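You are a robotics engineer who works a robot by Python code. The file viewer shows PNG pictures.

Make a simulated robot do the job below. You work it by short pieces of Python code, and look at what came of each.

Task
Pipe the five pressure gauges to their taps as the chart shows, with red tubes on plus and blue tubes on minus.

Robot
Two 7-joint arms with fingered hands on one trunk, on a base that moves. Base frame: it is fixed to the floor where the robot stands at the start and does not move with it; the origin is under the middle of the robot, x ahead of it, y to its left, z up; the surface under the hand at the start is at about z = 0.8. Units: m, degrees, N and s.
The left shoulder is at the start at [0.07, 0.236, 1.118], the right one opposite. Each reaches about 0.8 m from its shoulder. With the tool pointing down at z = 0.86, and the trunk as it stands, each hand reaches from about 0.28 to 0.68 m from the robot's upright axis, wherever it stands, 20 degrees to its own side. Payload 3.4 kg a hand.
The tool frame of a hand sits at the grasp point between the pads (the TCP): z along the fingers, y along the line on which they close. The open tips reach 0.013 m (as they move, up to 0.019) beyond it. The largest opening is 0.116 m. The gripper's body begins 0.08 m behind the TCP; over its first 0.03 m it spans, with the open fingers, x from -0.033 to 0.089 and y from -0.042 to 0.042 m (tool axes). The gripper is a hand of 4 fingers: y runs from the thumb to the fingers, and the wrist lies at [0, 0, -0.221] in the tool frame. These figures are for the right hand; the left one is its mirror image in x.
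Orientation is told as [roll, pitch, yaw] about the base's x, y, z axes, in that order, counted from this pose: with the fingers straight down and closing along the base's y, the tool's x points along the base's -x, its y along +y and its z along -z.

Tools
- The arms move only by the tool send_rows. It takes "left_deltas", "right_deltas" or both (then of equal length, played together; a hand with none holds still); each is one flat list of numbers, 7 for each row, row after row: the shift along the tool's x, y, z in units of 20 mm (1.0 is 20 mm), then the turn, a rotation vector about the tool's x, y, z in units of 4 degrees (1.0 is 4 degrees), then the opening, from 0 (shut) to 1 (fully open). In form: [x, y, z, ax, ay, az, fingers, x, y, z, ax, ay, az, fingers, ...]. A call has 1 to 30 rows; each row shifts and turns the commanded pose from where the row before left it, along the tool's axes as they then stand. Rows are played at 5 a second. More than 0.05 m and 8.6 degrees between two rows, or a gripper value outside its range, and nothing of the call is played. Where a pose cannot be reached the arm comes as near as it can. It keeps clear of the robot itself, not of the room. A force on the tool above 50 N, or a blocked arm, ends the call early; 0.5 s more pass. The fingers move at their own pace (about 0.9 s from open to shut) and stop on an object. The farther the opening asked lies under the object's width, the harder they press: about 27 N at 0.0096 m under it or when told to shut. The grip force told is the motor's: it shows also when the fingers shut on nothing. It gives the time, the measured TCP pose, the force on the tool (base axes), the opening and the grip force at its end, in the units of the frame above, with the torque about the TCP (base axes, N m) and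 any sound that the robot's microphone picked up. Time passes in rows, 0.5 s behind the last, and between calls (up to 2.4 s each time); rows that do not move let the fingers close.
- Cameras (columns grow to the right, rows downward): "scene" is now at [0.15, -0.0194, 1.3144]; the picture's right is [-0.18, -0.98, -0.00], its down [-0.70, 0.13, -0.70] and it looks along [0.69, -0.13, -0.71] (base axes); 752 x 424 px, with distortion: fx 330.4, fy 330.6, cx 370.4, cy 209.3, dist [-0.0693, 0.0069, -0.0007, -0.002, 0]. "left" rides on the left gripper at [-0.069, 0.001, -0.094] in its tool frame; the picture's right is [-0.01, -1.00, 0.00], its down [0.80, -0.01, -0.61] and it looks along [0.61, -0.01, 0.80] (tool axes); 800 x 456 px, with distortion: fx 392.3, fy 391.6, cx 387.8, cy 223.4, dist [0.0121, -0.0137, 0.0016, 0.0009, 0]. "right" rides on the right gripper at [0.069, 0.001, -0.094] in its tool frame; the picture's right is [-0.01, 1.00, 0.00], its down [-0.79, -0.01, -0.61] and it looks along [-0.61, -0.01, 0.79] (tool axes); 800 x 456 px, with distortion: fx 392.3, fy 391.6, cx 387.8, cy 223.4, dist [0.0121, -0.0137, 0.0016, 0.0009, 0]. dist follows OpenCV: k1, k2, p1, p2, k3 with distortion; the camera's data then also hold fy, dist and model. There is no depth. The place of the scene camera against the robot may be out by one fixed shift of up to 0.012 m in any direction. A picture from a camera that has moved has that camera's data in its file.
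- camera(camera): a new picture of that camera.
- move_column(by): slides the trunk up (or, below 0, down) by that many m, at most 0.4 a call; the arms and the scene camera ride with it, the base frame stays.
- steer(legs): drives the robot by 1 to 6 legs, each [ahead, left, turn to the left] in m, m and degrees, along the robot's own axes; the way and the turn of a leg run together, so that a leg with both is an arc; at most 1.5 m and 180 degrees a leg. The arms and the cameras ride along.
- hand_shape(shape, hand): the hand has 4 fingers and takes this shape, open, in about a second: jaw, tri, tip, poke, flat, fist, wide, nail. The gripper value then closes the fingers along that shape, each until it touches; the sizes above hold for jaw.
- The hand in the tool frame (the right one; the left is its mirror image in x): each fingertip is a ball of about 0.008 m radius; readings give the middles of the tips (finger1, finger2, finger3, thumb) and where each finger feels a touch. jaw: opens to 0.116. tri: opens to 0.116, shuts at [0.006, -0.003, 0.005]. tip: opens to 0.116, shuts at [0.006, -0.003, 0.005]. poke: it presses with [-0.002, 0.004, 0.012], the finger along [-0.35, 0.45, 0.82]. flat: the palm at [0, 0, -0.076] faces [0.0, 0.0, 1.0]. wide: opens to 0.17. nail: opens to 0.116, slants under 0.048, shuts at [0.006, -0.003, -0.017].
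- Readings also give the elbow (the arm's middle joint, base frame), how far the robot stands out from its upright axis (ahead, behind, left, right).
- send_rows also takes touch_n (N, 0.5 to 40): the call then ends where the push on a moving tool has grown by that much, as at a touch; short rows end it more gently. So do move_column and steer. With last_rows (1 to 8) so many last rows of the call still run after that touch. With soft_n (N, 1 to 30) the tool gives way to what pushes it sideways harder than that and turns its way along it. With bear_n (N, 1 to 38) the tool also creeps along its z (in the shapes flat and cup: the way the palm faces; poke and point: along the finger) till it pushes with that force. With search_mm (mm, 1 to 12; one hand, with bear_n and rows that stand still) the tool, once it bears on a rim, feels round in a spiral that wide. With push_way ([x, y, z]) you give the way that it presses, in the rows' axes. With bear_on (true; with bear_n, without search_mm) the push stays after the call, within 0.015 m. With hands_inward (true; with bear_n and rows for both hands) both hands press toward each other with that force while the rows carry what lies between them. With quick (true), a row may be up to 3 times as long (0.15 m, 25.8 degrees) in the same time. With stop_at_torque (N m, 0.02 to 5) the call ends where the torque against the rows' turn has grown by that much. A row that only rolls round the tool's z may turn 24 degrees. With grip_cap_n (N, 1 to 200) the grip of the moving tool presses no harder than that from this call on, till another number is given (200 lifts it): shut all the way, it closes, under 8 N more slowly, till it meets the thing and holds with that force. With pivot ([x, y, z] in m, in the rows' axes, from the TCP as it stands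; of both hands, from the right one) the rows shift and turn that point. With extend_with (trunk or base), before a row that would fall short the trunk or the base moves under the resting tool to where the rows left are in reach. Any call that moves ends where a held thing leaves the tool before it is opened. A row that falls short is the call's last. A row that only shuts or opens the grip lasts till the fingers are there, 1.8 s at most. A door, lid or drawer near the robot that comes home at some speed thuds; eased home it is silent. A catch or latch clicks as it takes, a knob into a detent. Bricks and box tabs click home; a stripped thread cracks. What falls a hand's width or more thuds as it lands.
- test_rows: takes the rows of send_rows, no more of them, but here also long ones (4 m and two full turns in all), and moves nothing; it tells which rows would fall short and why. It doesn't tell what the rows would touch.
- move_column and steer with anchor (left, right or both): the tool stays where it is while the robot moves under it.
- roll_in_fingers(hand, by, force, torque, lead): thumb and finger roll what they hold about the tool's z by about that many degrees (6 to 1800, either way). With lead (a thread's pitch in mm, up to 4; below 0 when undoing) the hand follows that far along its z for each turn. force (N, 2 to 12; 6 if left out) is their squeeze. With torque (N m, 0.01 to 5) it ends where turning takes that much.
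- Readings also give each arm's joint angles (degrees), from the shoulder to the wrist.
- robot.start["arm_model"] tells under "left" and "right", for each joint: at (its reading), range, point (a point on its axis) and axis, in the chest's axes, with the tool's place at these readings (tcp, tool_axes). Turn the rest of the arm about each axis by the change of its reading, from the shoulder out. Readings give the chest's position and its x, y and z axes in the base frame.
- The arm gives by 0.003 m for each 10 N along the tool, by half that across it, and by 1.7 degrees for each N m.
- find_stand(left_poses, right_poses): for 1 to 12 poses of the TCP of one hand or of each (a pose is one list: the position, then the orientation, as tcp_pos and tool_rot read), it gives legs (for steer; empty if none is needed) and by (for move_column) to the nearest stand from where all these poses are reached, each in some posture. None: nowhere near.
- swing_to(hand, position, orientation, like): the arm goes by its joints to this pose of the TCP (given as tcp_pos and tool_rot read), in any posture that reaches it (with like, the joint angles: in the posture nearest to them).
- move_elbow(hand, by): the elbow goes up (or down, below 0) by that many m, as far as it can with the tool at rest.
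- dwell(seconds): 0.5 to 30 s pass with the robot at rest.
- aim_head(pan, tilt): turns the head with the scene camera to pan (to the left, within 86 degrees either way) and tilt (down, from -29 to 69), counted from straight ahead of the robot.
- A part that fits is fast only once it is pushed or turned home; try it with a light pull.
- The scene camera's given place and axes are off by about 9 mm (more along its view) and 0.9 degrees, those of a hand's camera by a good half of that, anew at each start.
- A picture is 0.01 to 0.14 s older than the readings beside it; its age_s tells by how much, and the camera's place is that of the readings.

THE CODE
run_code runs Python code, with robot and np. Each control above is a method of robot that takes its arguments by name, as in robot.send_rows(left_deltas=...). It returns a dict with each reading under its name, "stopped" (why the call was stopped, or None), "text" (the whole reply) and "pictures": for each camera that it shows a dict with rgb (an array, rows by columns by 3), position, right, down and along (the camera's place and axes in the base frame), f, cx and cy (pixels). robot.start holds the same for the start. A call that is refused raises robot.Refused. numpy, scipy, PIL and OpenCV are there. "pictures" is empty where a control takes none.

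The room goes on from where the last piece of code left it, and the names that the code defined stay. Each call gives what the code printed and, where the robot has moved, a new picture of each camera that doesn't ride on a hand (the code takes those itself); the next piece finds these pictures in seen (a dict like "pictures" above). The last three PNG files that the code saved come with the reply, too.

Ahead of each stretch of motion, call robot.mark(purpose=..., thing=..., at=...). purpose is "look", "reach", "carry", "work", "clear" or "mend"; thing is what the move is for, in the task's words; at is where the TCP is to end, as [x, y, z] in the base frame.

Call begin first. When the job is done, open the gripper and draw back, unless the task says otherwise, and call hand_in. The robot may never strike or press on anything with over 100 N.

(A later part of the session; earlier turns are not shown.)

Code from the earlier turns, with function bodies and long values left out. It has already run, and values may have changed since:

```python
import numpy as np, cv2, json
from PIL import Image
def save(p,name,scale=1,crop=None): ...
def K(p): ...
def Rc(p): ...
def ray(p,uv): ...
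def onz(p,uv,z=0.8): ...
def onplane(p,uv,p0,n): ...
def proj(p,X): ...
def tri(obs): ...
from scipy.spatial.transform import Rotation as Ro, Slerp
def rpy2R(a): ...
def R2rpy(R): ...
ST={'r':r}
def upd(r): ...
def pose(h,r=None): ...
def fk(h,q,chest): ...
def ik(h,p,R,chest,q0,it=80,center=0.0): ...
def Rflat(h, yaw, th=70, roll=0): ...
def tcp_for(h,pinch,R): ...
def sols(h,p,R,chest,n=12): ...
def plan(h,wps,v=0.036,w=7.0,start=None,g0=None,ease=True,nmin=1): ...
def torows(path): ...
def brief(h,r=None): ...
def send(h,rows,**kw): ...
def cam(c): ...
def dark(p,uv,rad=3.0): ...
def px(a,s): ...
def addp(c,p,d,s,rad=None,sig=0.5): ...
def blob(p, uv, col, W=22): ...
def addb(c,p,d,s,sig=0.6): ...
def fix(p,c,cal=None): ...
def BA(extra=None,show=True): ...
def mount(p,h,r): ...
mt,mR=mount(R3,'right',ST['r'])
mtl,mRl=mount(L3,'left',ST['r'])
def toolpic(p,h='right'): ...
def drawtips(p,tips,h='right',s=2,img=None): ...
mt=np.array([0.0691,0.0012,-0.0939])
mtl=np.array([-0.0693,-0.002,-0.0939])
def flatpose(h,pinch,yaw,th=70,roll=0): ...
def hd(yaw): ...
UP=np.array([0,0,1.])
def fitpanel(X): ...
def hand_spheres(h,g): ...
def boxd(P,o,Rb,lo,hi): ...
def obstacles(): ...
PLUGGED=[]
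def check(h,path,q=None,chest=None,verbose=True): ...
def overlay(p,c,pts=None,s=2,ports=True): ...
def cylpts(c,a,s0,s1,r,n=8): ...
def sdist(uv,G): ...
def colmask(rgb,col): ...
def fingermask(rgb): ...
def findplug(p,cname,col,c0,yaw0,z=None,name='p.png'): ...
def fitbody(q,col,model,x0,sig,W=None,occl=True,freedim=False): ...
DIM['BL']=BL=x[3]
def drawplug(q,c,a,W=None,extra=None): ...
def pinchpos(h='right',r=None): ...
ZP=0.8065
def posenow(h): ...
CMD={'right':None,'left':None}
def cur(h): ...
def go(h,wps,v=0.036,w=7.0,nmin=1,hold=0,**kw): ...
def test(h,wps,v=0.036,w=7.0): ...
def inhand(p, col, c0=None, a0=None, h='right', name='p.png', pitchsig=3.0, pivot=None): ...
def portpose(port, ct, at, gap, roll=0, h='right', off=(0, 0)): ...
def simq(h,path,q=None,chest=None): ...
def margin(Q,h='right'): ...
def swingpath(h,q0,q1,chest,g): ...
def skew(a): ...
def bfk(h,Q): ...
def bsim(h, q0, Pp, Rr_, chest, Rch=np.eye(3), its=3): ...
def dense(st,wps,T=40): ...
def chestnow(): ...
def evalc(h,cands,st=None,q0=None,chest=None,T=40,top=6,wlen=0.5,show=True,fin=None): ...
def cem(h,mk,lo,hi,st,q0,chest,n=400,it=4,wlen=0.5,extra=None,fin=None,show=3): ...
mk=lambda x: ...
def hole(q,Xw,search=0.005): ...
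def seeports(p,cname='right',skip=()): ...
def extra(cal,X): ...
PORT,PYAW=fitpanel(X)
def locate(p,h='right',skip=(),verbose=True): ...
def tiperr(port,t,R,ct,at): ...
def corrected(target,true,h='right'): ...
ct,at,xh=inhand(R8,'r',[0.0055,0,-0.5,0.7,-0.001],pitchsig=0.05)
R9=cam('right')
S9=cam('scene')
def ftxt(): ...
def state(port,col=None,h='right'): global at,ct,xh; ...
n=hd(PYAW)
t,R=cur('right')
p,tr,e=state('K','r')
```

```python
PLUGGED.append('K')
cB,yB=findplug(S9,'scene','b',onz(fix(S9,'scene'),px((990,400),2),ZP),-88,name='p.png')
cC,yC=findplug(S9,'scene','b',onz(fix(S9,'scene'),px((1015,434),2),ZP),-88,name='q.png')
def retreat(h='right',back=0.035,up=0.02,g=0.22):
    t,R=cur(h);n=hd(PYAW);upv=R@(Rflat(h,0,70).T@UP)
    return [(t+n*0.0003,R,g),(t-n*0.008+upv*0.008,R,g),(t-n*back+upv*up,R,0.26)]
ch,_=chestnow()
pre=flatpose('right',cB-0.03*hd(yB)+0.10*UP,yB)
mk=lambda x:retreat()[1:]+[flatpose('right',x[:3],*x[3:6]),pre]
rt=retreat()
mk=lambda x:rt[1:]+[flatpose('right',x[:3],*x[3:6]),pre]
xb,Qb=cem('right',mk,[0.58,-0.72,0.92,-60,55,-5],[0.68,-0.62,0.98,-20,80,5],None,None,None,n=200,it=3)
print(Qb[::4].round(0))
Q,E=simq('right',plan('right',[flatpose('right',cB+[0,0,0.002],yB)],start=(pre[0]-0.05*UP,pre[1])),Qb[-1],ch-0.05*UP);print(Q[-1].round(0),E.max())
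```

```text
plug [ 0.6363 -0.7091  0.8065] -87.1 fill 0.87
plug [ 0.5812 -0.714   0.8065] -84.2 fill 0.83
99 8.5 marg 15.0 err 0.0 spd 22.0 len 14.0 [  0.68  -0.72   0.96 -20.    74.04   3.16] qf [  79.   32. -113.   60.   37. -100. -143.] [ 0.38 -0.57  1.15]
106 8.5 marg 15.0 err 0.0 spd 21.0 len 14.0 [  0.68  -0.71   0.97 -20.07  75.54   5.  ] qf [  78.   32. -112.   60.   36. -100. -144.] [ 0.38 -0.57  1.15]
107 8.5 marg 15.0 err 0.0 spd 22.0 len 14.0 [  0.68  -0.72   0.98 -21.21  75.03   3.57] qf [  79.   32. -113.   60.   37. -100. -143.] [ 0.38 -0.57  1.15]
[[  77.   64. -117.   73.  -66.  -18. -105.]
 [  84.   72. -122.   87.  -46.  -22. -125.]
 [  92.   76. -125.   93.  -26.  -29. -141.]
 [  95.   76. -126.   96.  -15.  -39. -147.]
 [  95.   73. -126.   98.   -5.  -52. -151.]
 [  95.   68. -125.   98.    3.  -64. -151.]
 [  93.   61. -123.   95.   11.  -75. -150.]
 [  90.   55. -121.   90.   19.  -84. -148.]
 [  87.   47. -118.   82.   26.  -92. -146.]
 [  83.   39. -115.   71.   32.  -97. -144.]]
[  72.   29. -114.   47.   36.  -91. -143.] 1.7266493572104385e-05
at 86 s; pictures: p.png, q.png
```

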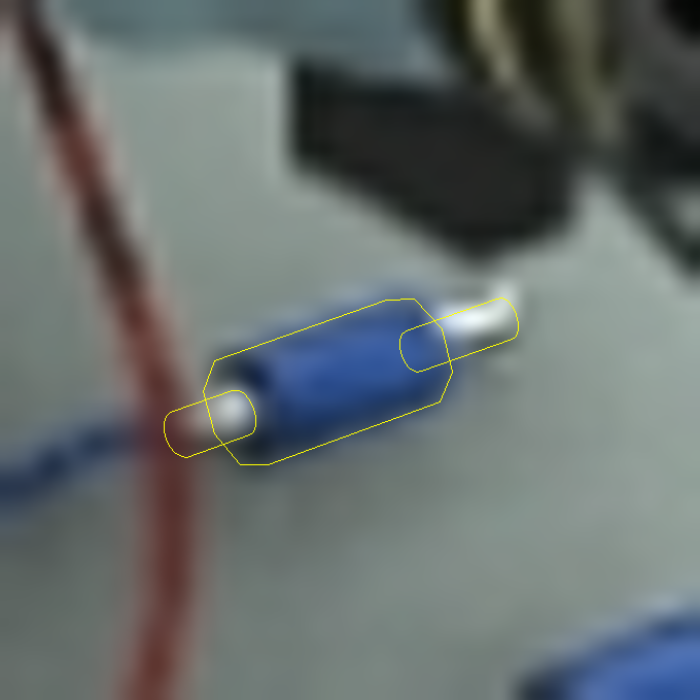

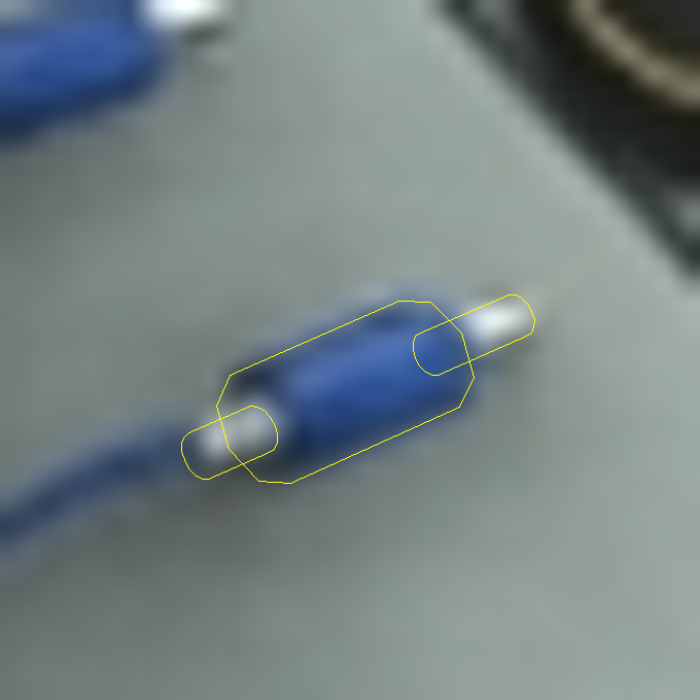

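```python
Rt=Rc(R9)@mR.T;tt=R9['position']-Rt@mt;q=fix(S9,'scene')
for a in [(640,530),(640,565),(715,602),(750,590),(668,115),(705,72),(765,70),(787,125),(700,172)]:
    print(a,[ (Rt.T@(onplane(q,px(a,8)+[410,120],tt+Rt[:,1]*yy,Rt[:,1])-tt)).round(3) for yy in (0,-0.015)])
def release(thing,h='right'):
    t,R=cur(h);robot.mark(purpose="clear",thing=thing,at=list(t-hd(PYAW)*0.035+UP*0.02))
    go(h,[(t+hd(PYAW)*0.001,R,0.22)],hold=1)
release("red tube in tap K")
robot.mark(purpose="reach",thing="blue tube for tap J, right plug",at=list(pre[0]))
wp=retreat()[1:]+[flatpose('right',[0.665,-0.705,0.935],-25),pre]
if test('right',wp):
    go('right',wp);upd(robot.move_column(by=-0.05));CMD['right']=None
    p=cam('right');save(p,'r.png',1.5);c,yw=findplug(p,'right','b',cB,yB)
```

```text
(640, 530) [array([-0.046,  0.   , -0.085]), array([-0.034, -0.015, -0.103])]
(640, 565) [array([-0.057,  0.   , -0.085]), array([-0.045, -0.015, -0.104])]
(715, 602) [array([-0.055, -0.   , -0.117]), array([-0.043, -0.015, -0.134])]
(750, 590) [array([-0.046, -0.   , -0.13 ]), array([-0.034, -0.015, -0.147])]
(668, 115) [array([ 0.075, -0.   , -0.092]), array([ 0.083, -0.015, -0.11 ])]
(705, 72) [array([ 0.089, -0.   , -0.105]), array([ 0.096, -0.015, -0.123])]
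(765, 70) [array([ 0.094,  0.   , -0.127]), array([ 0.101, -0.015, -0.144])]
(787, 125) [array([ 0.082,  0.   , -0.135]), array([ 0.09 , -0.015, -0.152])]
(700, 172) [array([ 0.063,  0.   , -0.105]), array([ 0.071, -0.015, -0.122])]
right t 87.7 p [0.7343, -0.6696, 0.8936] rot [0.3, 69.3, -177.3] F [0.0, -0.4, -0.1] w 0.0242 gf 0.0 q [76.2, 61.2, -116.3, 69.2, -69.8, -18.1, -100.2] stop None []
clear {'panel': (0.004, 0, 0), 'plugK': (0.005, 0, 14)} ikerr 0.0002 q [  79.   32. -114.   60.   37. -100. -143.]
15 ['every row is in reach']
right t 91.7 p [0.6344, -0.681, 0.9278] rot [0.3, 69.8, 93.1] F [0.7, 0.0, -0.1] w 0.0291 gf 0.0 q [79.4, 32.6, -112.9, 61.3, 36.5, -100.7, -143.0] stop None []
plug [ 0.6369 -0.7103  0.8065] -88.0 fill 0.96
at 93 s; pictures: scene, r.png, p.png
```

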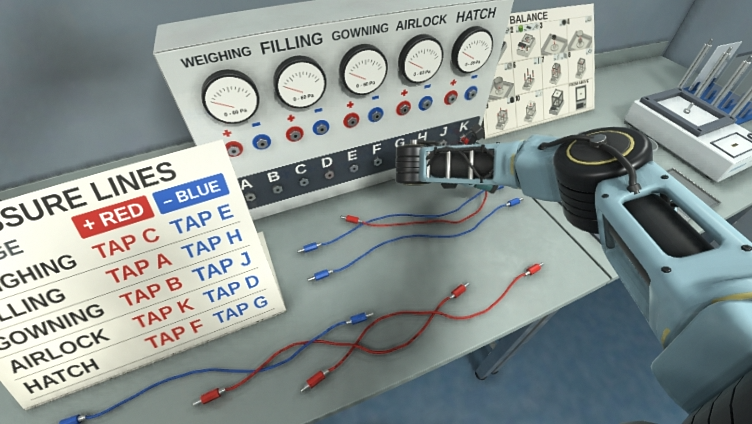

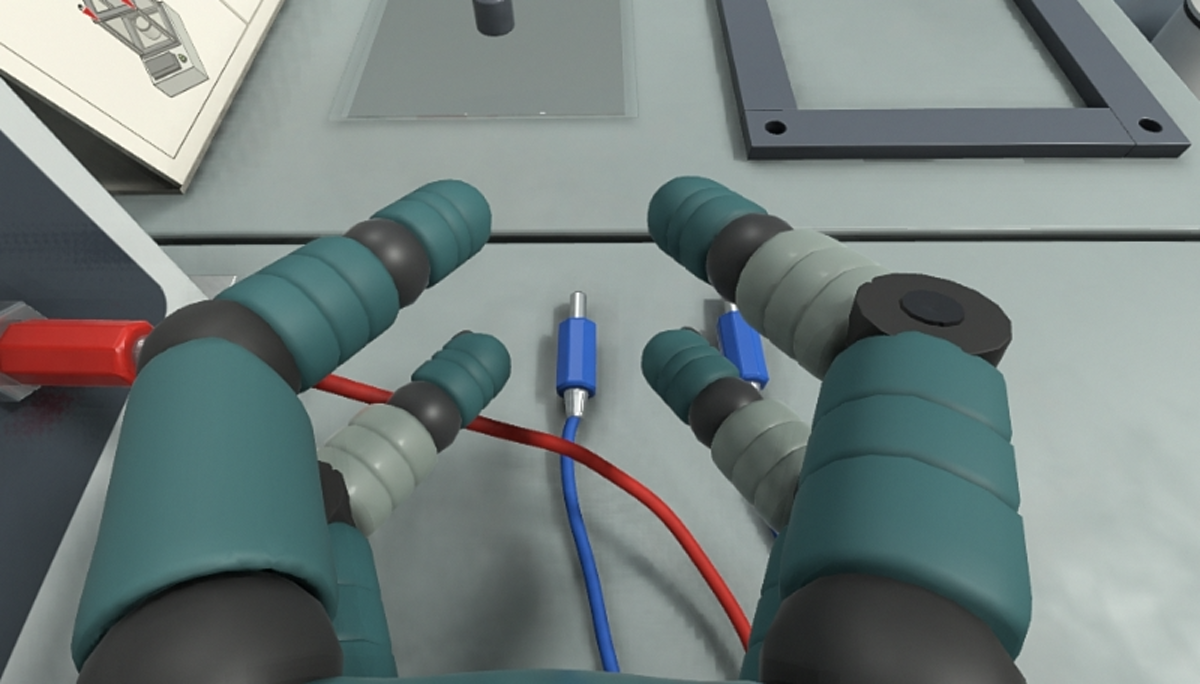

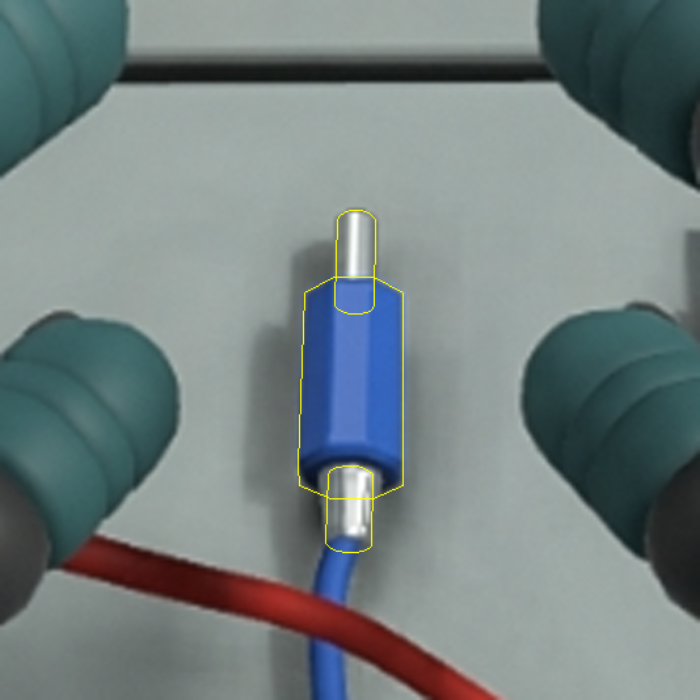

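```python
def grab(c,yw,col,thing,h='right',hyaw=None,back=0.003,g0=0.25,zc=None,th=70):
    global ct,at,xh
    hyaw=yw if hyaw is None else hyaw;zc=ZP if zc is None else zc
    g=np.array(c)-back*hd(yw);g[2]=zc+0.0015
    robot.mark(purpose="reach",thing=thing,at=list(flatpose(h,g,hyaw,th)[0]))
    go(h,[flatpose(h,g+0.024*UP-0.006*hd(hyaw),hyaw,th)+(g0,),flatpose(h,g+0.005*UP,hyaw,th)+(g0,)],v=0.02)
    p=cam(h);c,yw=findplug(p,h,col,c,yw,z=zc,name=None)
    g=np.array(c)-back*hd(yw);g[2]=zc+0.0015;tr=posenow(h)
    a=corrected(flatpose(h,g+0.0015*UP,hyaw,th),tr,h);b=corrected(flatpose(h,g-0.004*UP,hyaw,th),tr,h)
    r=go(h,[a,b],v=0.0025,touch_n=2.5);print('pinch at',pinchpos(h),'want',g)
    t,R=cur(h)
    go(h,[(t+UP*(0.0008 if r['stopped'] else 0.0025),R,0.05)],nmin=2,hold=2)
    p=cam(h);ct,at,xh=inhand(p,col,[0.0055,0,0,0.5,-0.0009],h=h,pitchsig=0.05);print('pinch z',pinchpos(h)[2],ST['r'][h+'_fingertips'])
    return p
p=grab(c,yw,'b',"blue tube for tap J, right plug");save(p,'r.png',1.5)
```

```text
right t 94.5 p [0.6365, -0.709, 0.832] rot [0.1, 69.9, 92.2] F [-0.4, -0.1, 2.3] w 0.0287 gf 0.1 q [72.8, 28.3, -113.3, 47.3, 36.2, -92.0, -143.2] stop None []
plug [ 0.6412 -0.7133  0.8065] -99.3 fill 0.95
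right t 96.5 p [0.6429, -0.713, 0.8265] rot [-0.3, 69.8, 91.9] F [-0.5, 0.6, 2.3] w 0.0288 gf 0.0 q [71.6, 26.4, -112.9, 42.6, 36.1, -89.6, -144.4] stop stopped in row 7 (right hand): the force on the tool changed by as much as was asked; the commanded pose now lies on the row's line, as far along as the tool got ['right_touch: [-, [-0.0253, 0.0241, 0.0107], -, -]', "stopped in row 7 (right hand): the force on the tool changed by as much as was asked; the commanded pose now lies on the row's line, as far along as the tool got"]
pinch at [ 0.6429 -0.7111  0.8069] want [ 0.6417 -0.7103  0.808 ]
right t 98.8 p [0.6417, -0.7138, 0.8271] rot [-0.4, 69.8, 91.7] F [1.0, -0.3, 2.5] w 0.0062 gf 0.0 q [71.8, 26.7, -112.9, 42.9, 36.1, -89.7, -144.3] stop None ['right_touch: [-, [-0.017, 0.0069, 0.0055], [-0.0207, -0.007, 0.0039], -]']
in hand: along,lat,yaw,pitch,up [ 0.0062 -0.0005 -7.291   0.5094 -0.0008] fill 0.95
pinch z 0.8075421836459434 [[0.0182, 0.0115, 0.0053], [-0.019, 0.0131, 0.0067], [-0.0185, -0.0136, 0.0055], [0.0197, -0.0104, 0.0039]]
at 99 s; pictures: scene, p.png, r.png
```

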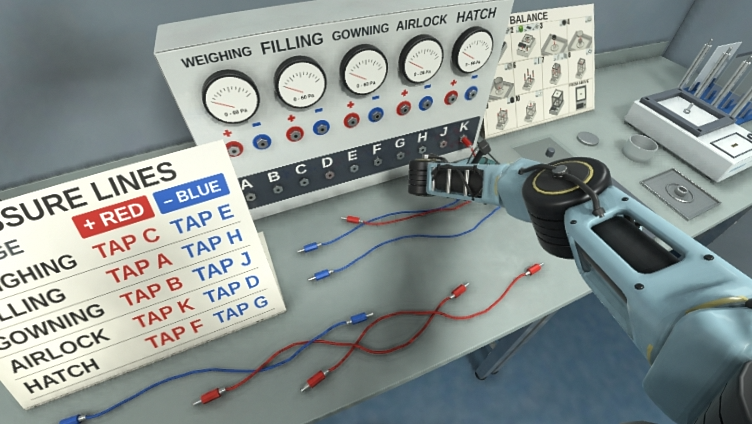

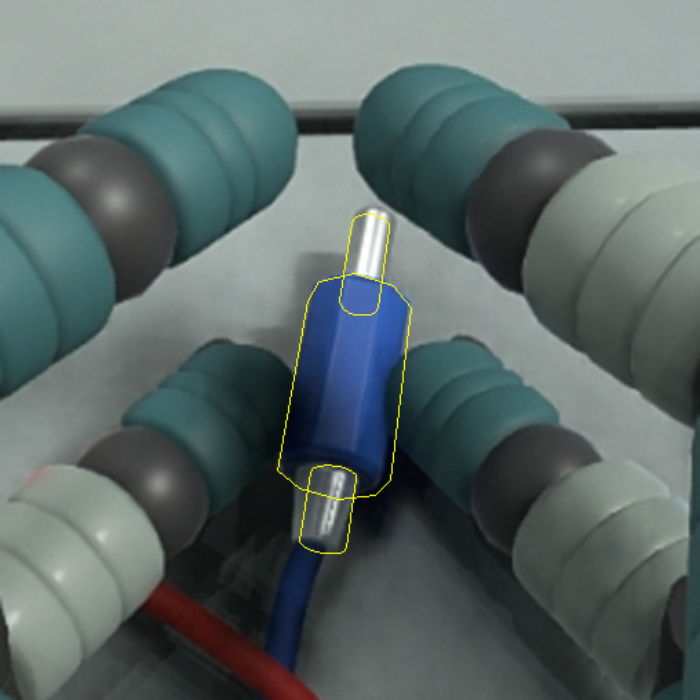

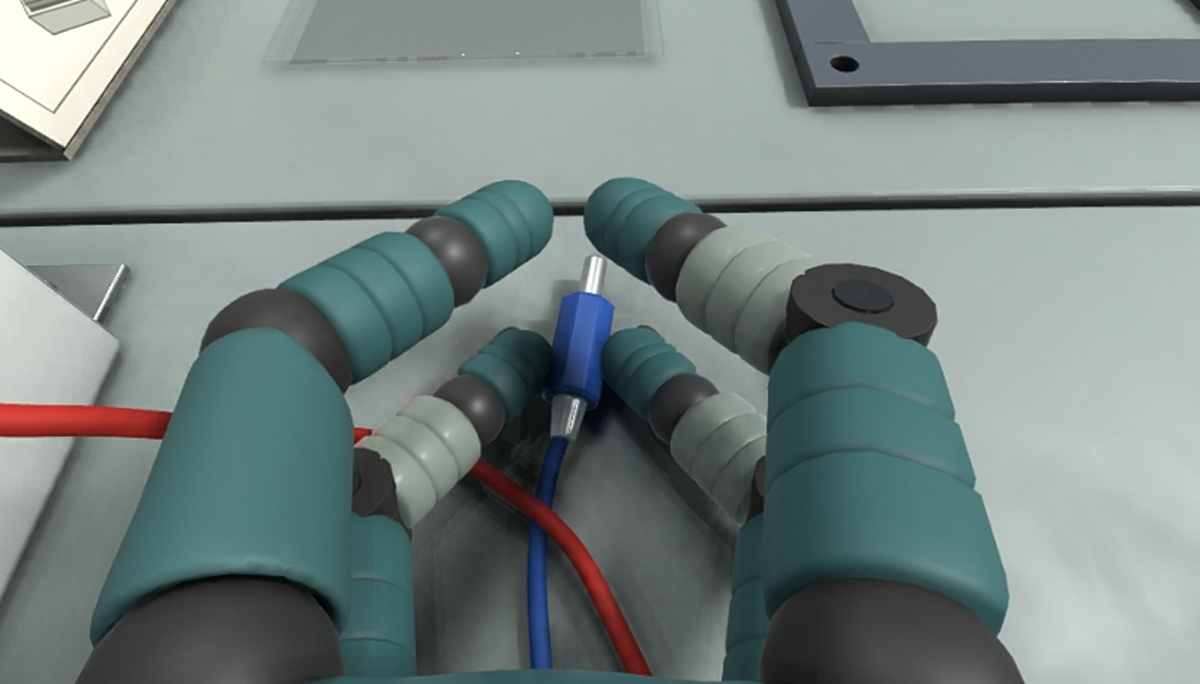

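```python
t,R=cur('right')
go('right',[(t,R,0.0)],nmin=1,hold=2)
p=cam('right');ct,at,xh=inhand(p,'b',xh,pitchsig=0.05);print(ST['r']['right_fingertips']);save(p,'r.png',1.5)
```

```text
right t 100.4 p [0.6416, -0.7139, 0.827] rot [-0.4, 69.8, 91.7] F [1.3, 0.3, 2.4] w 0.0 gf 26.8 q [71.7, 26.7, -112.9, 42.9, 36.1, -89.7, -144.3] stop None ['right_touch: [-, [-0.018, 0.006, 0.0049], [-0.02, -0.0071, 0.0053], -]']
in hand: along,lat,yaw,pitch,up [ 0.0053  0.0007 -4.8152  0.5224 -0.0006] fill 0.95
[[0.0198, 0.0063, 0.006], [-0.019, 0.0101, 0.0049], [-0.0191, -0.012, 0.0049], [0.0189, -0.0026, 0.0042]]
at 101 s; pictures: scene, p.png, r.png
```

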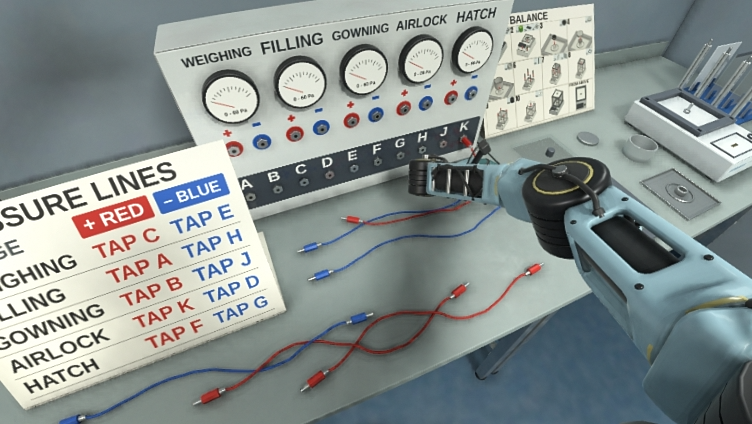

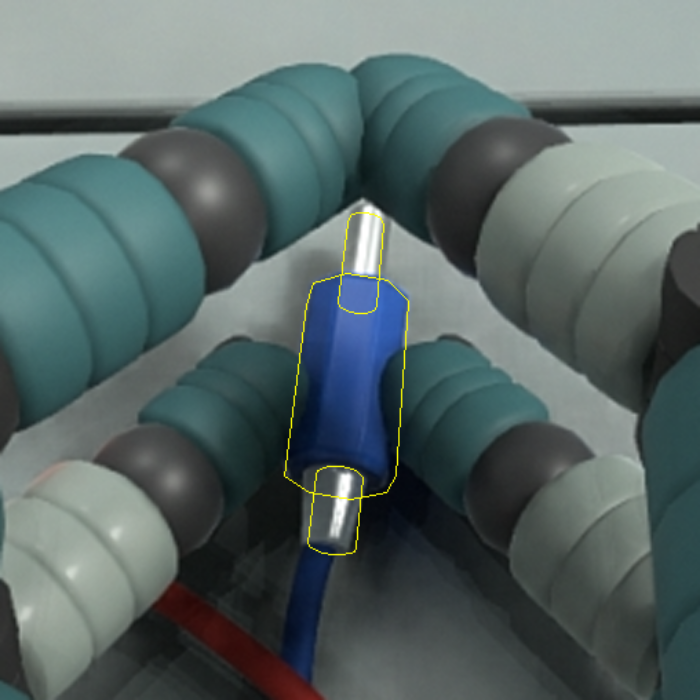

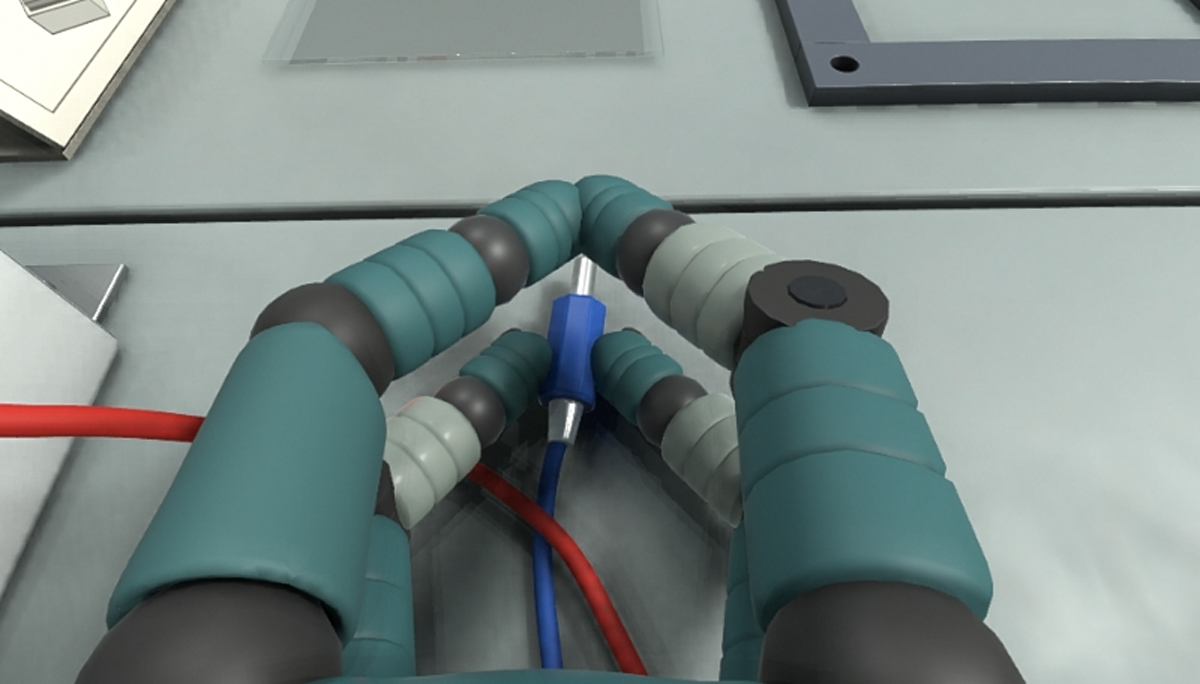

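```python
def pp(port,gap,roll=0): return portpose(port,ct,at,gap,roll)
t,R=cur('right')
wp=[(t+UP*0.015,R),flatpose('right',[0.625,-0.705,0.865],-80),flatpose('right',[0.645,-0.655,0.895],-35),pp('J',0.03)]
o,Q,EL=evalc('right',[(wp+[pp('J',-0.0135)],[0])]);print(Q[0,::5].round(0))
if test('right',wp):
    robot.mark(purpose="carry",thing="blue tube to tap J",at=list(wp[-1][0]))
    go('right',wp)
    p,tr,e=state('J','b');Image.fromarray(overlay(p,'right',s=1.5)).save('r.png');print(ST['r']['right_fingertips'])
```

```text
0 10.7 marg 17.0 err 0.0 spd 26.0 len 15.0 [0] qf [  84.   65. -117.   82.  -50.  -14. -124.] [ 0.27 -0.69  1.13]
[[  73.   28. -113.   45.   36.  -91. -145.]
 [  84.   45. -117.   80.   29.  -96. -144.]
 [  88.   53. -120.   93.   21.  -90. -146.]
 [  92.   60. -123.  102.   12.  -82. -150.]
 [  94.   66. -126.  107.    3.  -70. -153.]
 [  95.   71. -128.  108.   -6.  -55. -155.]
 [  95.   74. -129.  104.  -18.  -38. -151.]
 [  89.   74. -123.   95.  -40.  -20. -136.]]
clear {'table': (0.0, 0, 14), 'plugK': (0.018, 0, 10)} ikerr 0.0002 q [  87.   74. -120.   93.  -47.  -17. -130.]
16 ['every row is in reach']
right t 104.4 p [0.6889, -0.6201, 0.8936] rot [-0.7, 69.1, -174.0] F [0.3, -0.3, 0.1] w 0.0 gf 26.6 q [87.2, 74.6, -119.5, 94.1, -43.3, -16.6, -133.9] stop None ['right_touch: [-, [-0.0179, 0.0066, 0.0055], [-0.0193, -0.0072, 0.0051], -]']
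in hand: along,lat,yaw,pitch,up [ 0.006   0.0011 -2.679   0.5386 -0.0005] fill 0.97
locate ['F', 'G', 'H'] shift mm [-0.3 -0.9  0.4] rot [ 0.08  0.   -0.04] res px 0.35
gap,lat,up [32.4 -2.1  0.2] ang [ 1.7 -0.1] F [0.3, -0.3, 0.1] T [0.01, 0.0, 0.01]
[[0.0198, 0.0063, 0.006], [-0.0183, 0.0101, 0.0041], [-0.0191, -0.012, 0.0049], [0.0189, -0.0026, 0.0042]]
at 105 s; pictures: scene, p.png, r.png
```

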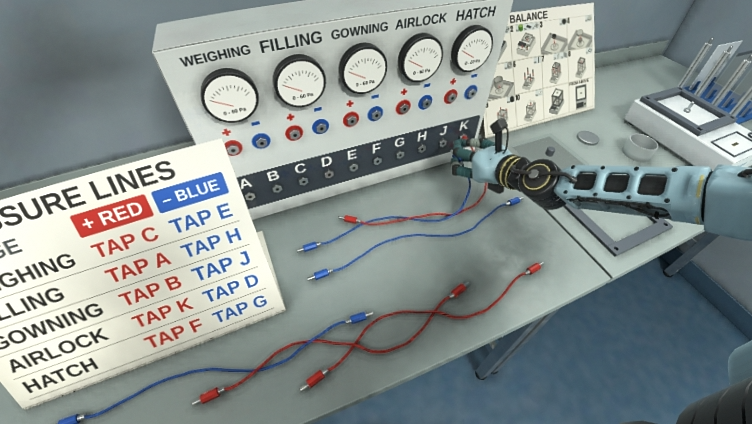

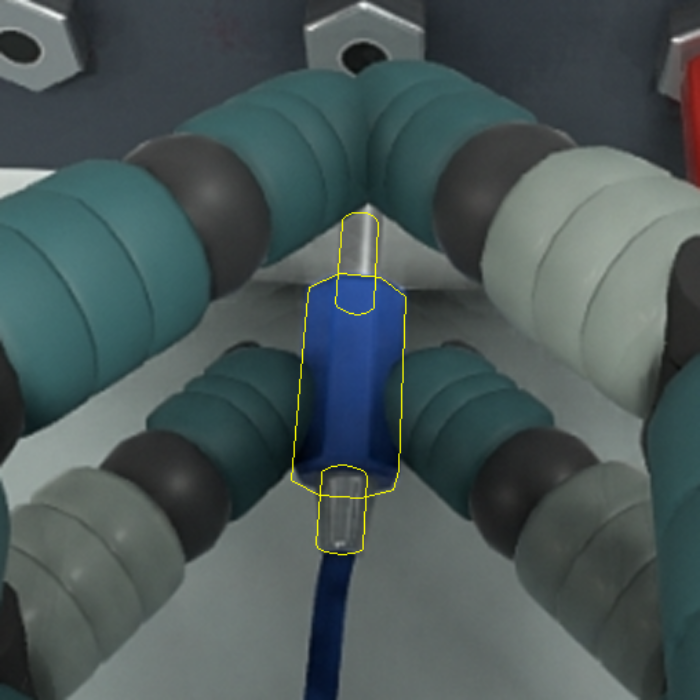

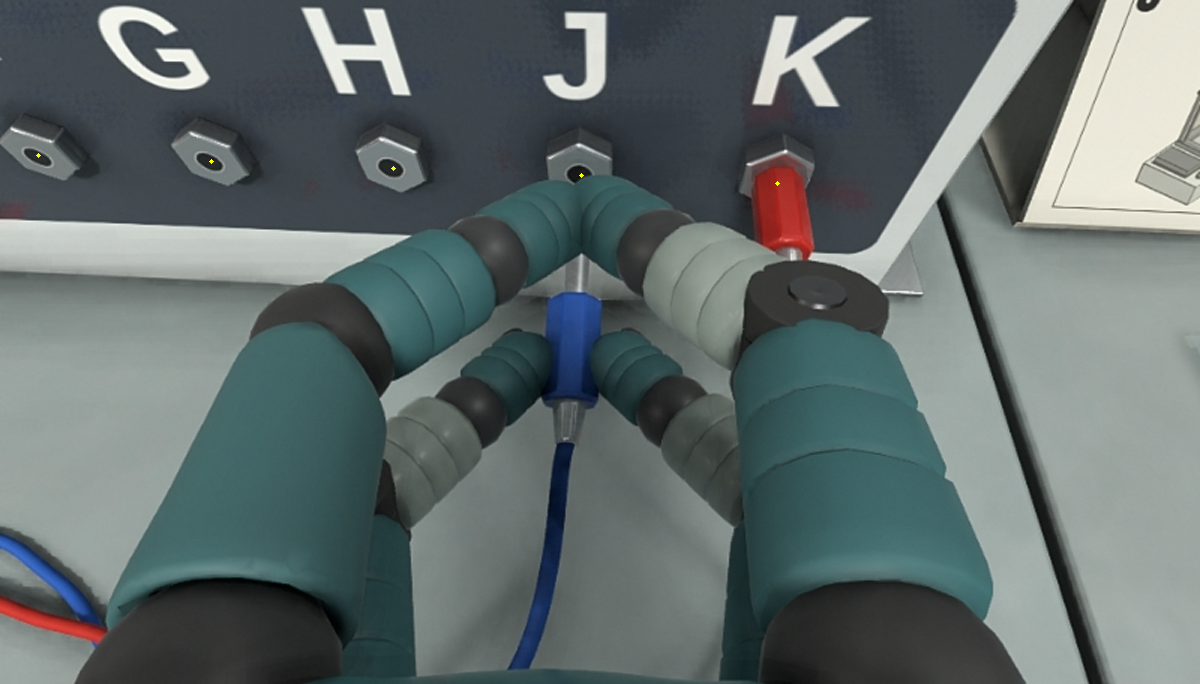

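```python
def closein(port,col,tr,gap=0.005,roll=0,h='right',k=0.6):
    tg=portpose(port,ct,at,gap,roll,h);full=corrected(tg,tr,h)
    go(h,[(tg[0]+k*(full[0]-tg[0]),Slerp([0,1],Ro.from_matrix([tg[1],full[1]]))(k).as_matrix())],v=0.012)
    return state(port,col,h)
def press(port,col,tr,e,thing,roll=0,h='right',F=17,over=0.0065):
    n=hd(PYAW);t,R=cur(h);lat=-(e[1]*hd(PYAW+90)+e[2]*UP)/1000;gap=e[0]/1000
    robot.mark(purpose="work",thing=thing,at=list(portpose(port,ct,at,-0.0133,roll,h)[0]))
    r=go(h,[(t+lat+n*max(0.0005,gap-0.003),R),(t+lat+n*(gap+0.0133+over),R)],v=0.0028,touch_n=F)
    print(ftxt());return state(port,col,h)
def pull(port,col,h='right',target=3.5):
    n=hd(PYAW);F=-np.array(ST['r'][h+'_contact_force'])@n;t,R=cur(h)
    d=(F+target)/2000+(0.0005 if CMD[h] is not None else -F/3300)
    go(h,[(t-n*d,R)],v=0.004,hold=2);print(ftxt());return state(port,col,h)
p,tr,e=closein('J','b',tr)
if abs(e[1])<2.5 and abs(e[2])<2.5 and e[0]>1:
    p,tr,e=press('J','b',tr,e,"blue tube into tap J")
Image.fromarray(overlay(p,'right',s=1.5)).save('r.png')
```

```text
right t 106.3 p [0.7164, -0.6186, 0.8916] rot [0.2, 69.4, -174.8] F [0.0, -0.7, 1.2] w 0.0 gf 27.0 q [87.8, 68.6, -120.4, 88.8, -37.7, -18.2, -135.8] stop None ['right_touch: [-, [-0.0185, 0.0058, 0.005], [-0.0187, -0.0065, 0.0045], -]']
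in hand: along,lat,yaw,pitch,up [ 0.0061  0.0011 -2.5008  0.5555 -0.0003] fill 0.97
locate ['G', 'H'] shift mm [-0.9 -1.  -0.7] rot [ 0.01  0.01 -0.01] res px 0.25
gap,lat,up [ 4.6 -0.7  0.5] ang [0.  0.1] F [0.0, -0.7, 1.2] T [0.02, -0.02, -0.01]
right t 108.9 p [0.7287, -0.6168, 0.8924] rot [0.0, 68.6, -175.0] F [-7.2, -0.8, 3.7] w 0.0 gf 27.0 q [87.7, 65.7, -120.2, 85.0, -36.4, -16.3, -135.4] stop stopped in row 10 (right hand): the force on the tool changed by as much as was asked; the commanded pose now lies on the row's line, as far along as the tool got ['right_touch: [-, [-0.0181, 0.0058, 0.0034], [-0.0193, -0.0066, 0.0052], -]', "stopped in row 10 (right hand): the force on the tool changed by as much as was asked; the commanded pose now lies on the row's line, as far along as the tool got"]
["stopped in row 10 (right hand): the force on the tool changed by as much as was asked; the commanded pose now lies on the row's line, as far along as the tool got"]
in hand: along,lat,yaw,pitch,up [ 0.0052  0.0012 -3.0908  0.57   -0.0002] fill 0.96
locate ['G'] shift mm [-0.4 -0.  -0.3] rot [-0.    0.    0.01] res px 0.05
gap,lat,up [-7.6  0.2 -0.4] ang [-0.4 -0.6] F [-7.2, -0.8, 3.7] T [0.0, 0.15, -0.02]
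at 109 s; pictures: scene, p.png, r.png
```

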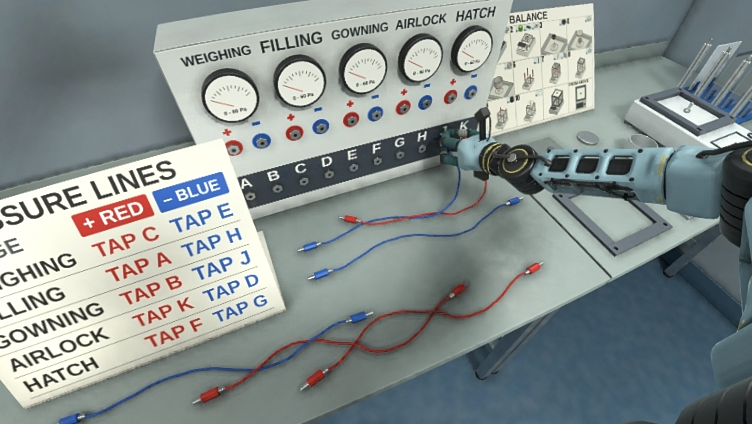

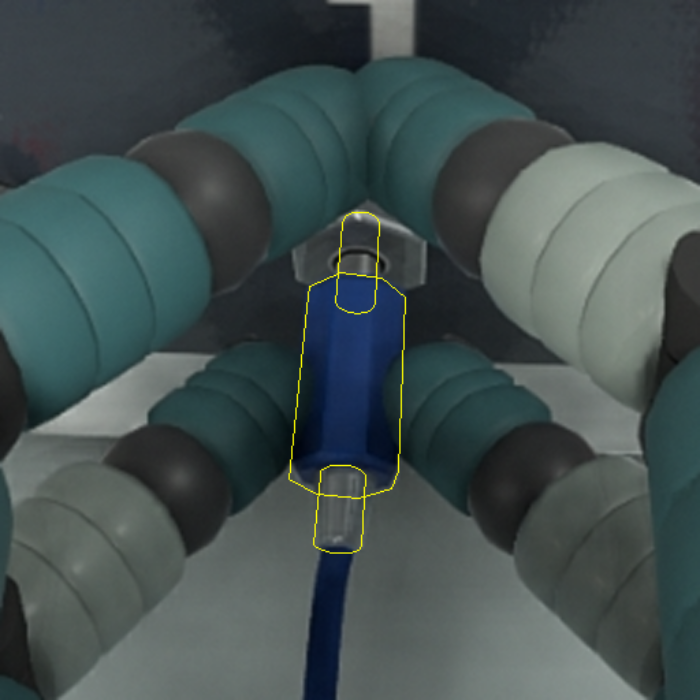

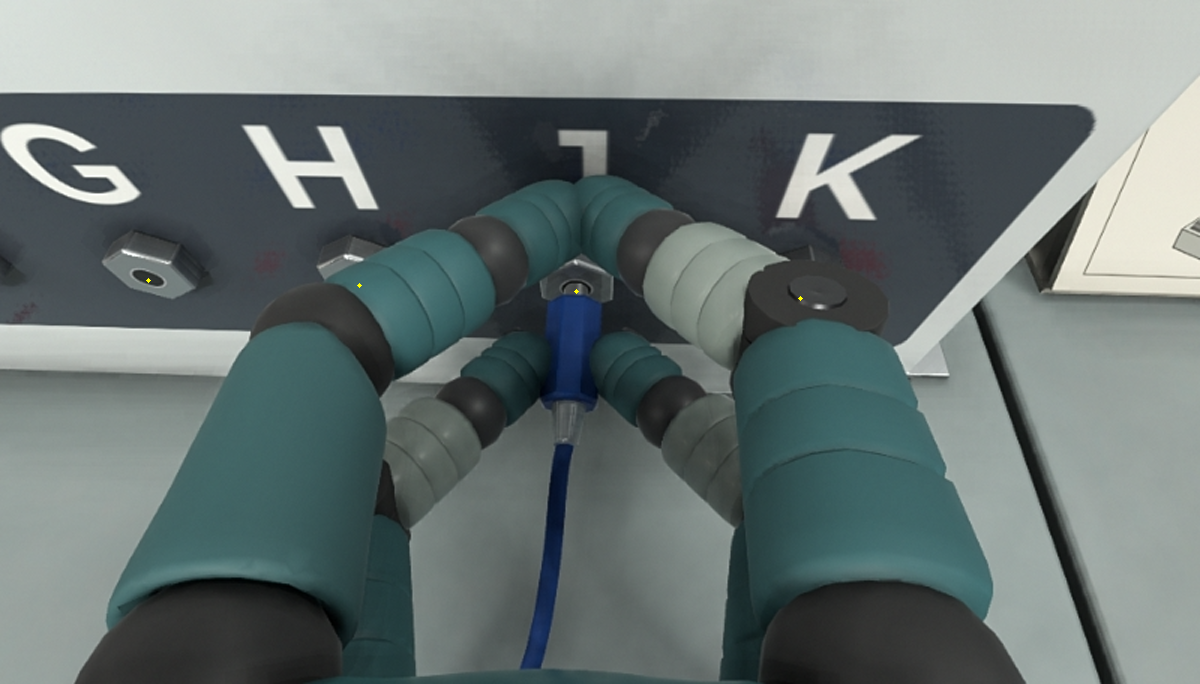

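```python
t,R=cur('right');n=hd(PYAW)
go('right',[(t+n*0.0125,R)],v=0.0028,touch_n=22);print(ftxt())
p,tr,e=state('J','b')
if any('snap' in l for l in ftxt()) and e[0]<-12: p,tr,e=pull('J','b')
```

```text
right t 110.5 p [0.7315, -0.6162, 0.8936] rot [-0.3, 68.4, -175.3] F [-23.1, -1.9, 3.8] w 0.0 gf 27.2 q [87.4, 64.3, -119.9, 83.1, -36.2, -15.5, -134.8] stop None ['right_touch: [-, [-0.0175, 0.0043, 0.0031], [-0.0191, -0.0076, 0.0048], -]']
[]
in hand: along,lat,yaw,pitch,up [ 0.0044  0.0013 -2.6625  0.5836 -0.0001] fill 0.97
locate ['G'] shift mm [-0.2 -0.  -0.1] rot [-0.  0.  0.] res px 0.0
gap,lat,up [-8.8 -0.2  0.4] ang [-0.1 -0.8] F [-23.1, -1.9, 3.8] T [0.03, 0.29, -0.04]
at 110 s; pictures: scene, p.png
```

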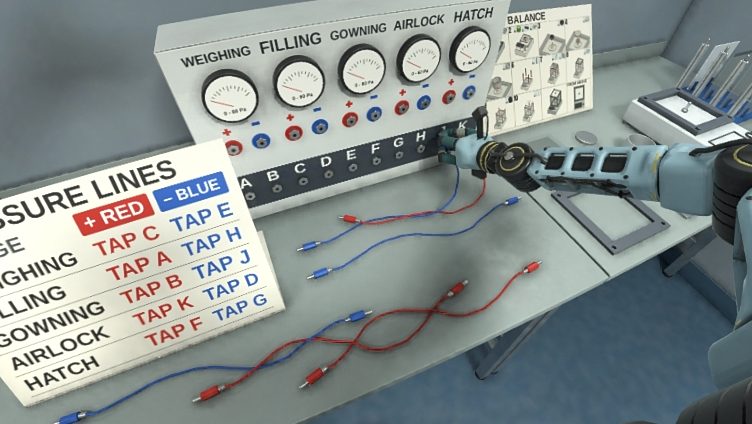

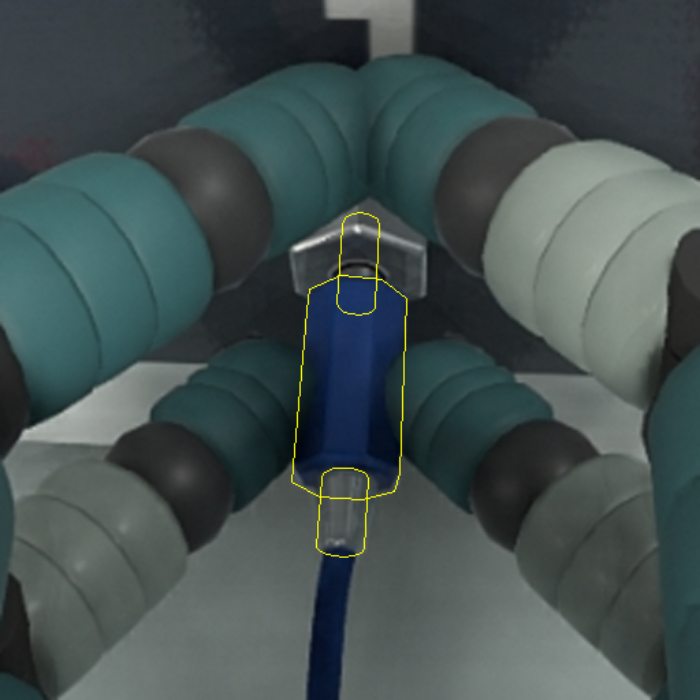

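```python
t,R=cur('right')
go('right',[(t+np.array([0,-0.0004,0.001]),R),(t+np.array([0,-0.0004,0.001])+n*0.003,R)],v=0.001,touch_n=10,hold=1);print(ftxt())
p,tr,e=state('J','b');print(ST['r']['right_fingertips'])
```

```text
right t 112.0 p [0.7318, -0.6164, 0.8937] rot [-0.6, 68.6, -175.7] F [-31.0, -1.1, -0.2] w 0.0 gf 27.1 q [87.2, 64.1, -119.8, 82.8, -36.2, -15.5, -134.6] stop None ['right_touch: [-, [-0.0178, 0.0055, 0.0034], [-0.0193, -0.0083, 0.0054], -]']
[]
in hand: along,lat,yaw,pitch,up [ 0.0044  0.0012 -2.0635  0.597  -0.    ] fill 0.96
locate ['G'] shift mm [-0.1 -0.1 -0.1] rot [-0.  0.  0.] res px 0.0
gap,lat,up [-9.  -0.1  0.6] ang [ 0.4 -0.8] F [-31.0, -1.1, -0.2] T [0.07, 0.24, -0.1]
[[0.0191, 0.0047, 0.0059], [-0.0183, 0.0101, 0.0041], [-0.0191, -0.012, 0.0049], [0.0189, -0.0026, 0.0042]]
at 112 s; pictures: scene, p.png
```

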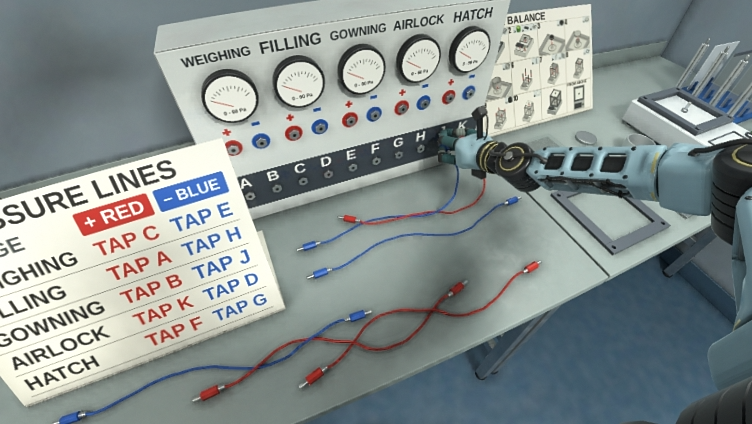

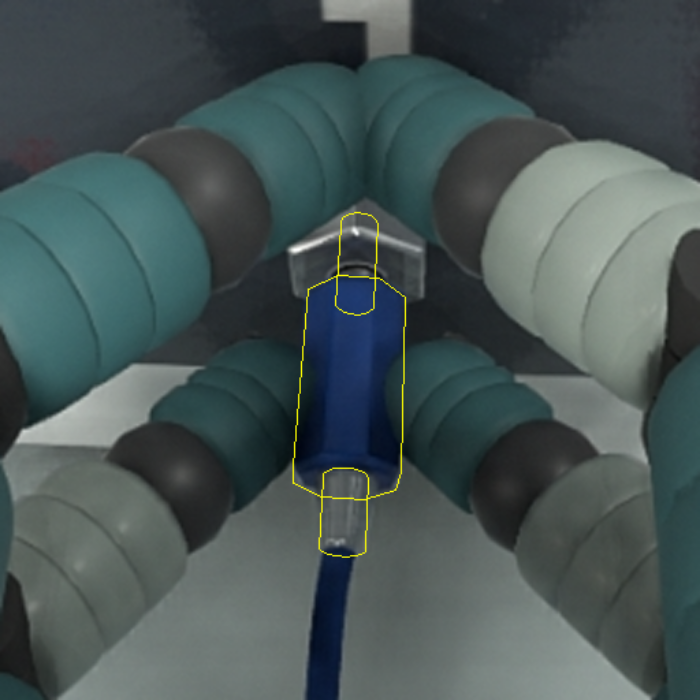

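```python
robot.mark(purpose="mend",thing="blue tube into tap J",at=list(cur('right')[0]))
t,R=cur('right');t=t-n*0.009
pv=t+R@np.array([-0.019,-0.001,0.005]);D=Ro.from_rotvec(hd(PYAW+90)*np.radians(-9)).as_matrix()
go('right',[(t,R),(pv+D@(t-pv),D@R)],v=0.004,w=2.0,hold=2)
p=cam('right');print(ST['r']['right_wrist_torque'],ST['r']['right_fingertips']);tr=locate(p,skip=('J',))
q=fix(p,'right')
x,sc=fitbody(q,'b',lambda x:(PORT['J']-n*x[0]+hd(PYAW+90)*x[1],hd(PYAW+x[2])),[0.017,0,0],[0.004,0.002,3]);print(x,sc)
Image.fromarray(drawplug(q,PORT['J']-n*x[0]+hd(PYAW+90)*x[1],hd(PYAW+x[2]))).save('p.png')
```

```text
right t 114.1 p [0.7281, -0.6167, 0.8933] rot [2.8, 77.7, -172.5] F [-11.7, -1.0, 2.0] w 0.0 gf 27.3 q [75.6, 65.5, -110.4, 83.0, -57.7, -25.4, -119.6] stop None ['right_touch: [-, [-0.0182, 0.0059, 0.0038], [-0.0184, -0.0074, 0.0051], -]']
[-0.01, 0.33, 0.01] [[0.0192, 0.0055, 0.0056], [-0.0183, 0.0101, 0.0041], [-0.0191, -0.012, 0.0049], [0.0189, -0.0026, 0.0042]]
locate ['G'] shift mm [-0.3  0.4  0.2] rot [0.   0.   0.01] res px 0.05
[ 0.0164 -0.0001 -0.9319] 0.98
at 114 s; pictures: scene, p.png
```

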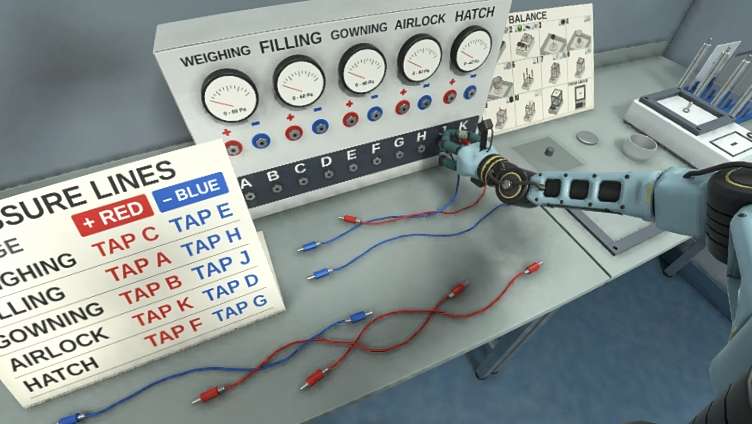

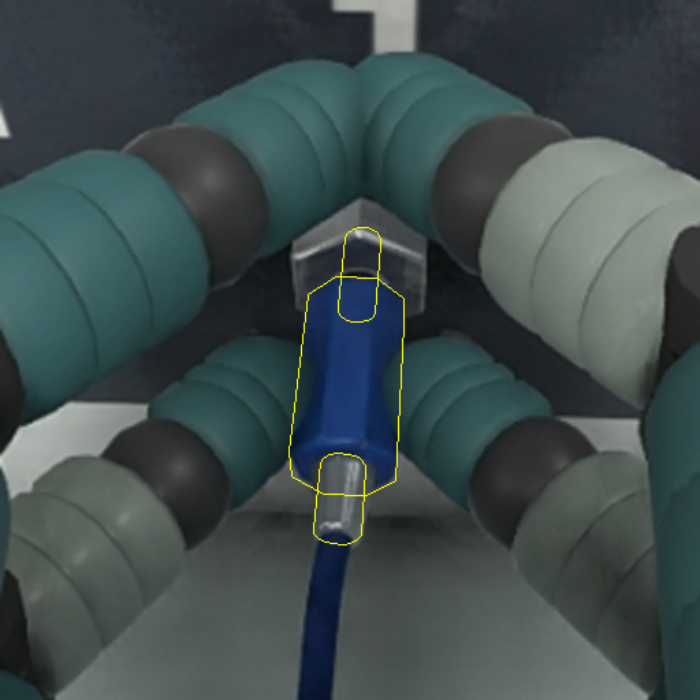

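```python
robot.mark(purpose="work",thing="blue tube into tap J",at=list(cur('right')[0]+n*0.004))
t,R=cur('right');pv=t+R@np.array([-0.019,-0.001,0.005]);D=Ro.from_rotvec(hd(PYAW+90)*np.radians(1.5)).as_matrix()
t2=pv+D@(t-pv)
go('right',[(t2+n*0.001,D@R),(t2+n*0.008,D@R)],v=0.002,w=2.0,touch_n=19,hold=1);print(ftxt())
def seat(port,col,h='right',name='p.png'):
    p=cam(h);tr=locate(p,h,skip=(port,),verbose=False);t0_,Rm=(mt,mR) if h=='right' else (mtl,mRl)
    q=dict(p);q['position']=tr[0]+tr[1]@t0_;q['right'],q['down'],q['along']=(tr[1]@Rm).T;q=fix(q,h);n=hd(PYAW)
    m=lambda x:(PORT[port]-n*x[0]+hd(PYAW+90)*x[1],hd(PYAW+x[2]))
    x,sc=fitbody(q,col,m,[0.014,0,0],[0.004,0.002,3]);print('body to nut mm',round((x[0]-BL)*1000,1),'fill',sc,'F',ST['r'][h+'_contact_force'],'T',ST['r'][h+'_wrist_torque'])
    if name: Image.fromarray(drawplug(q,*m(x))).save(name)
    return p,(x[0]-BL)*1000
p,g=seat('J','b')
```

```text
right t 115.7 p [0.7319, -0.6162, 0.8939] rot [0.9, 75.9, -174.3] F [-21.1, -1.1, 0.7] w 0.0 gf 27.1 q [76.7, 64.7, -110.5, 81.9, -54.9, -22.4, -121.3] stop None ['right_touch: [-, [-0.0176, 0.0054, 0.0038], [-0.0192, -0.0071, 0.0043], -]']
['heard: snap']
body to nut mm 0.7 fill 0.98 F [-21.1, -1.1, 0.7] T [-0.01, 0.48, 0.01]
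at 116 s; pictures: scene, p.png
```

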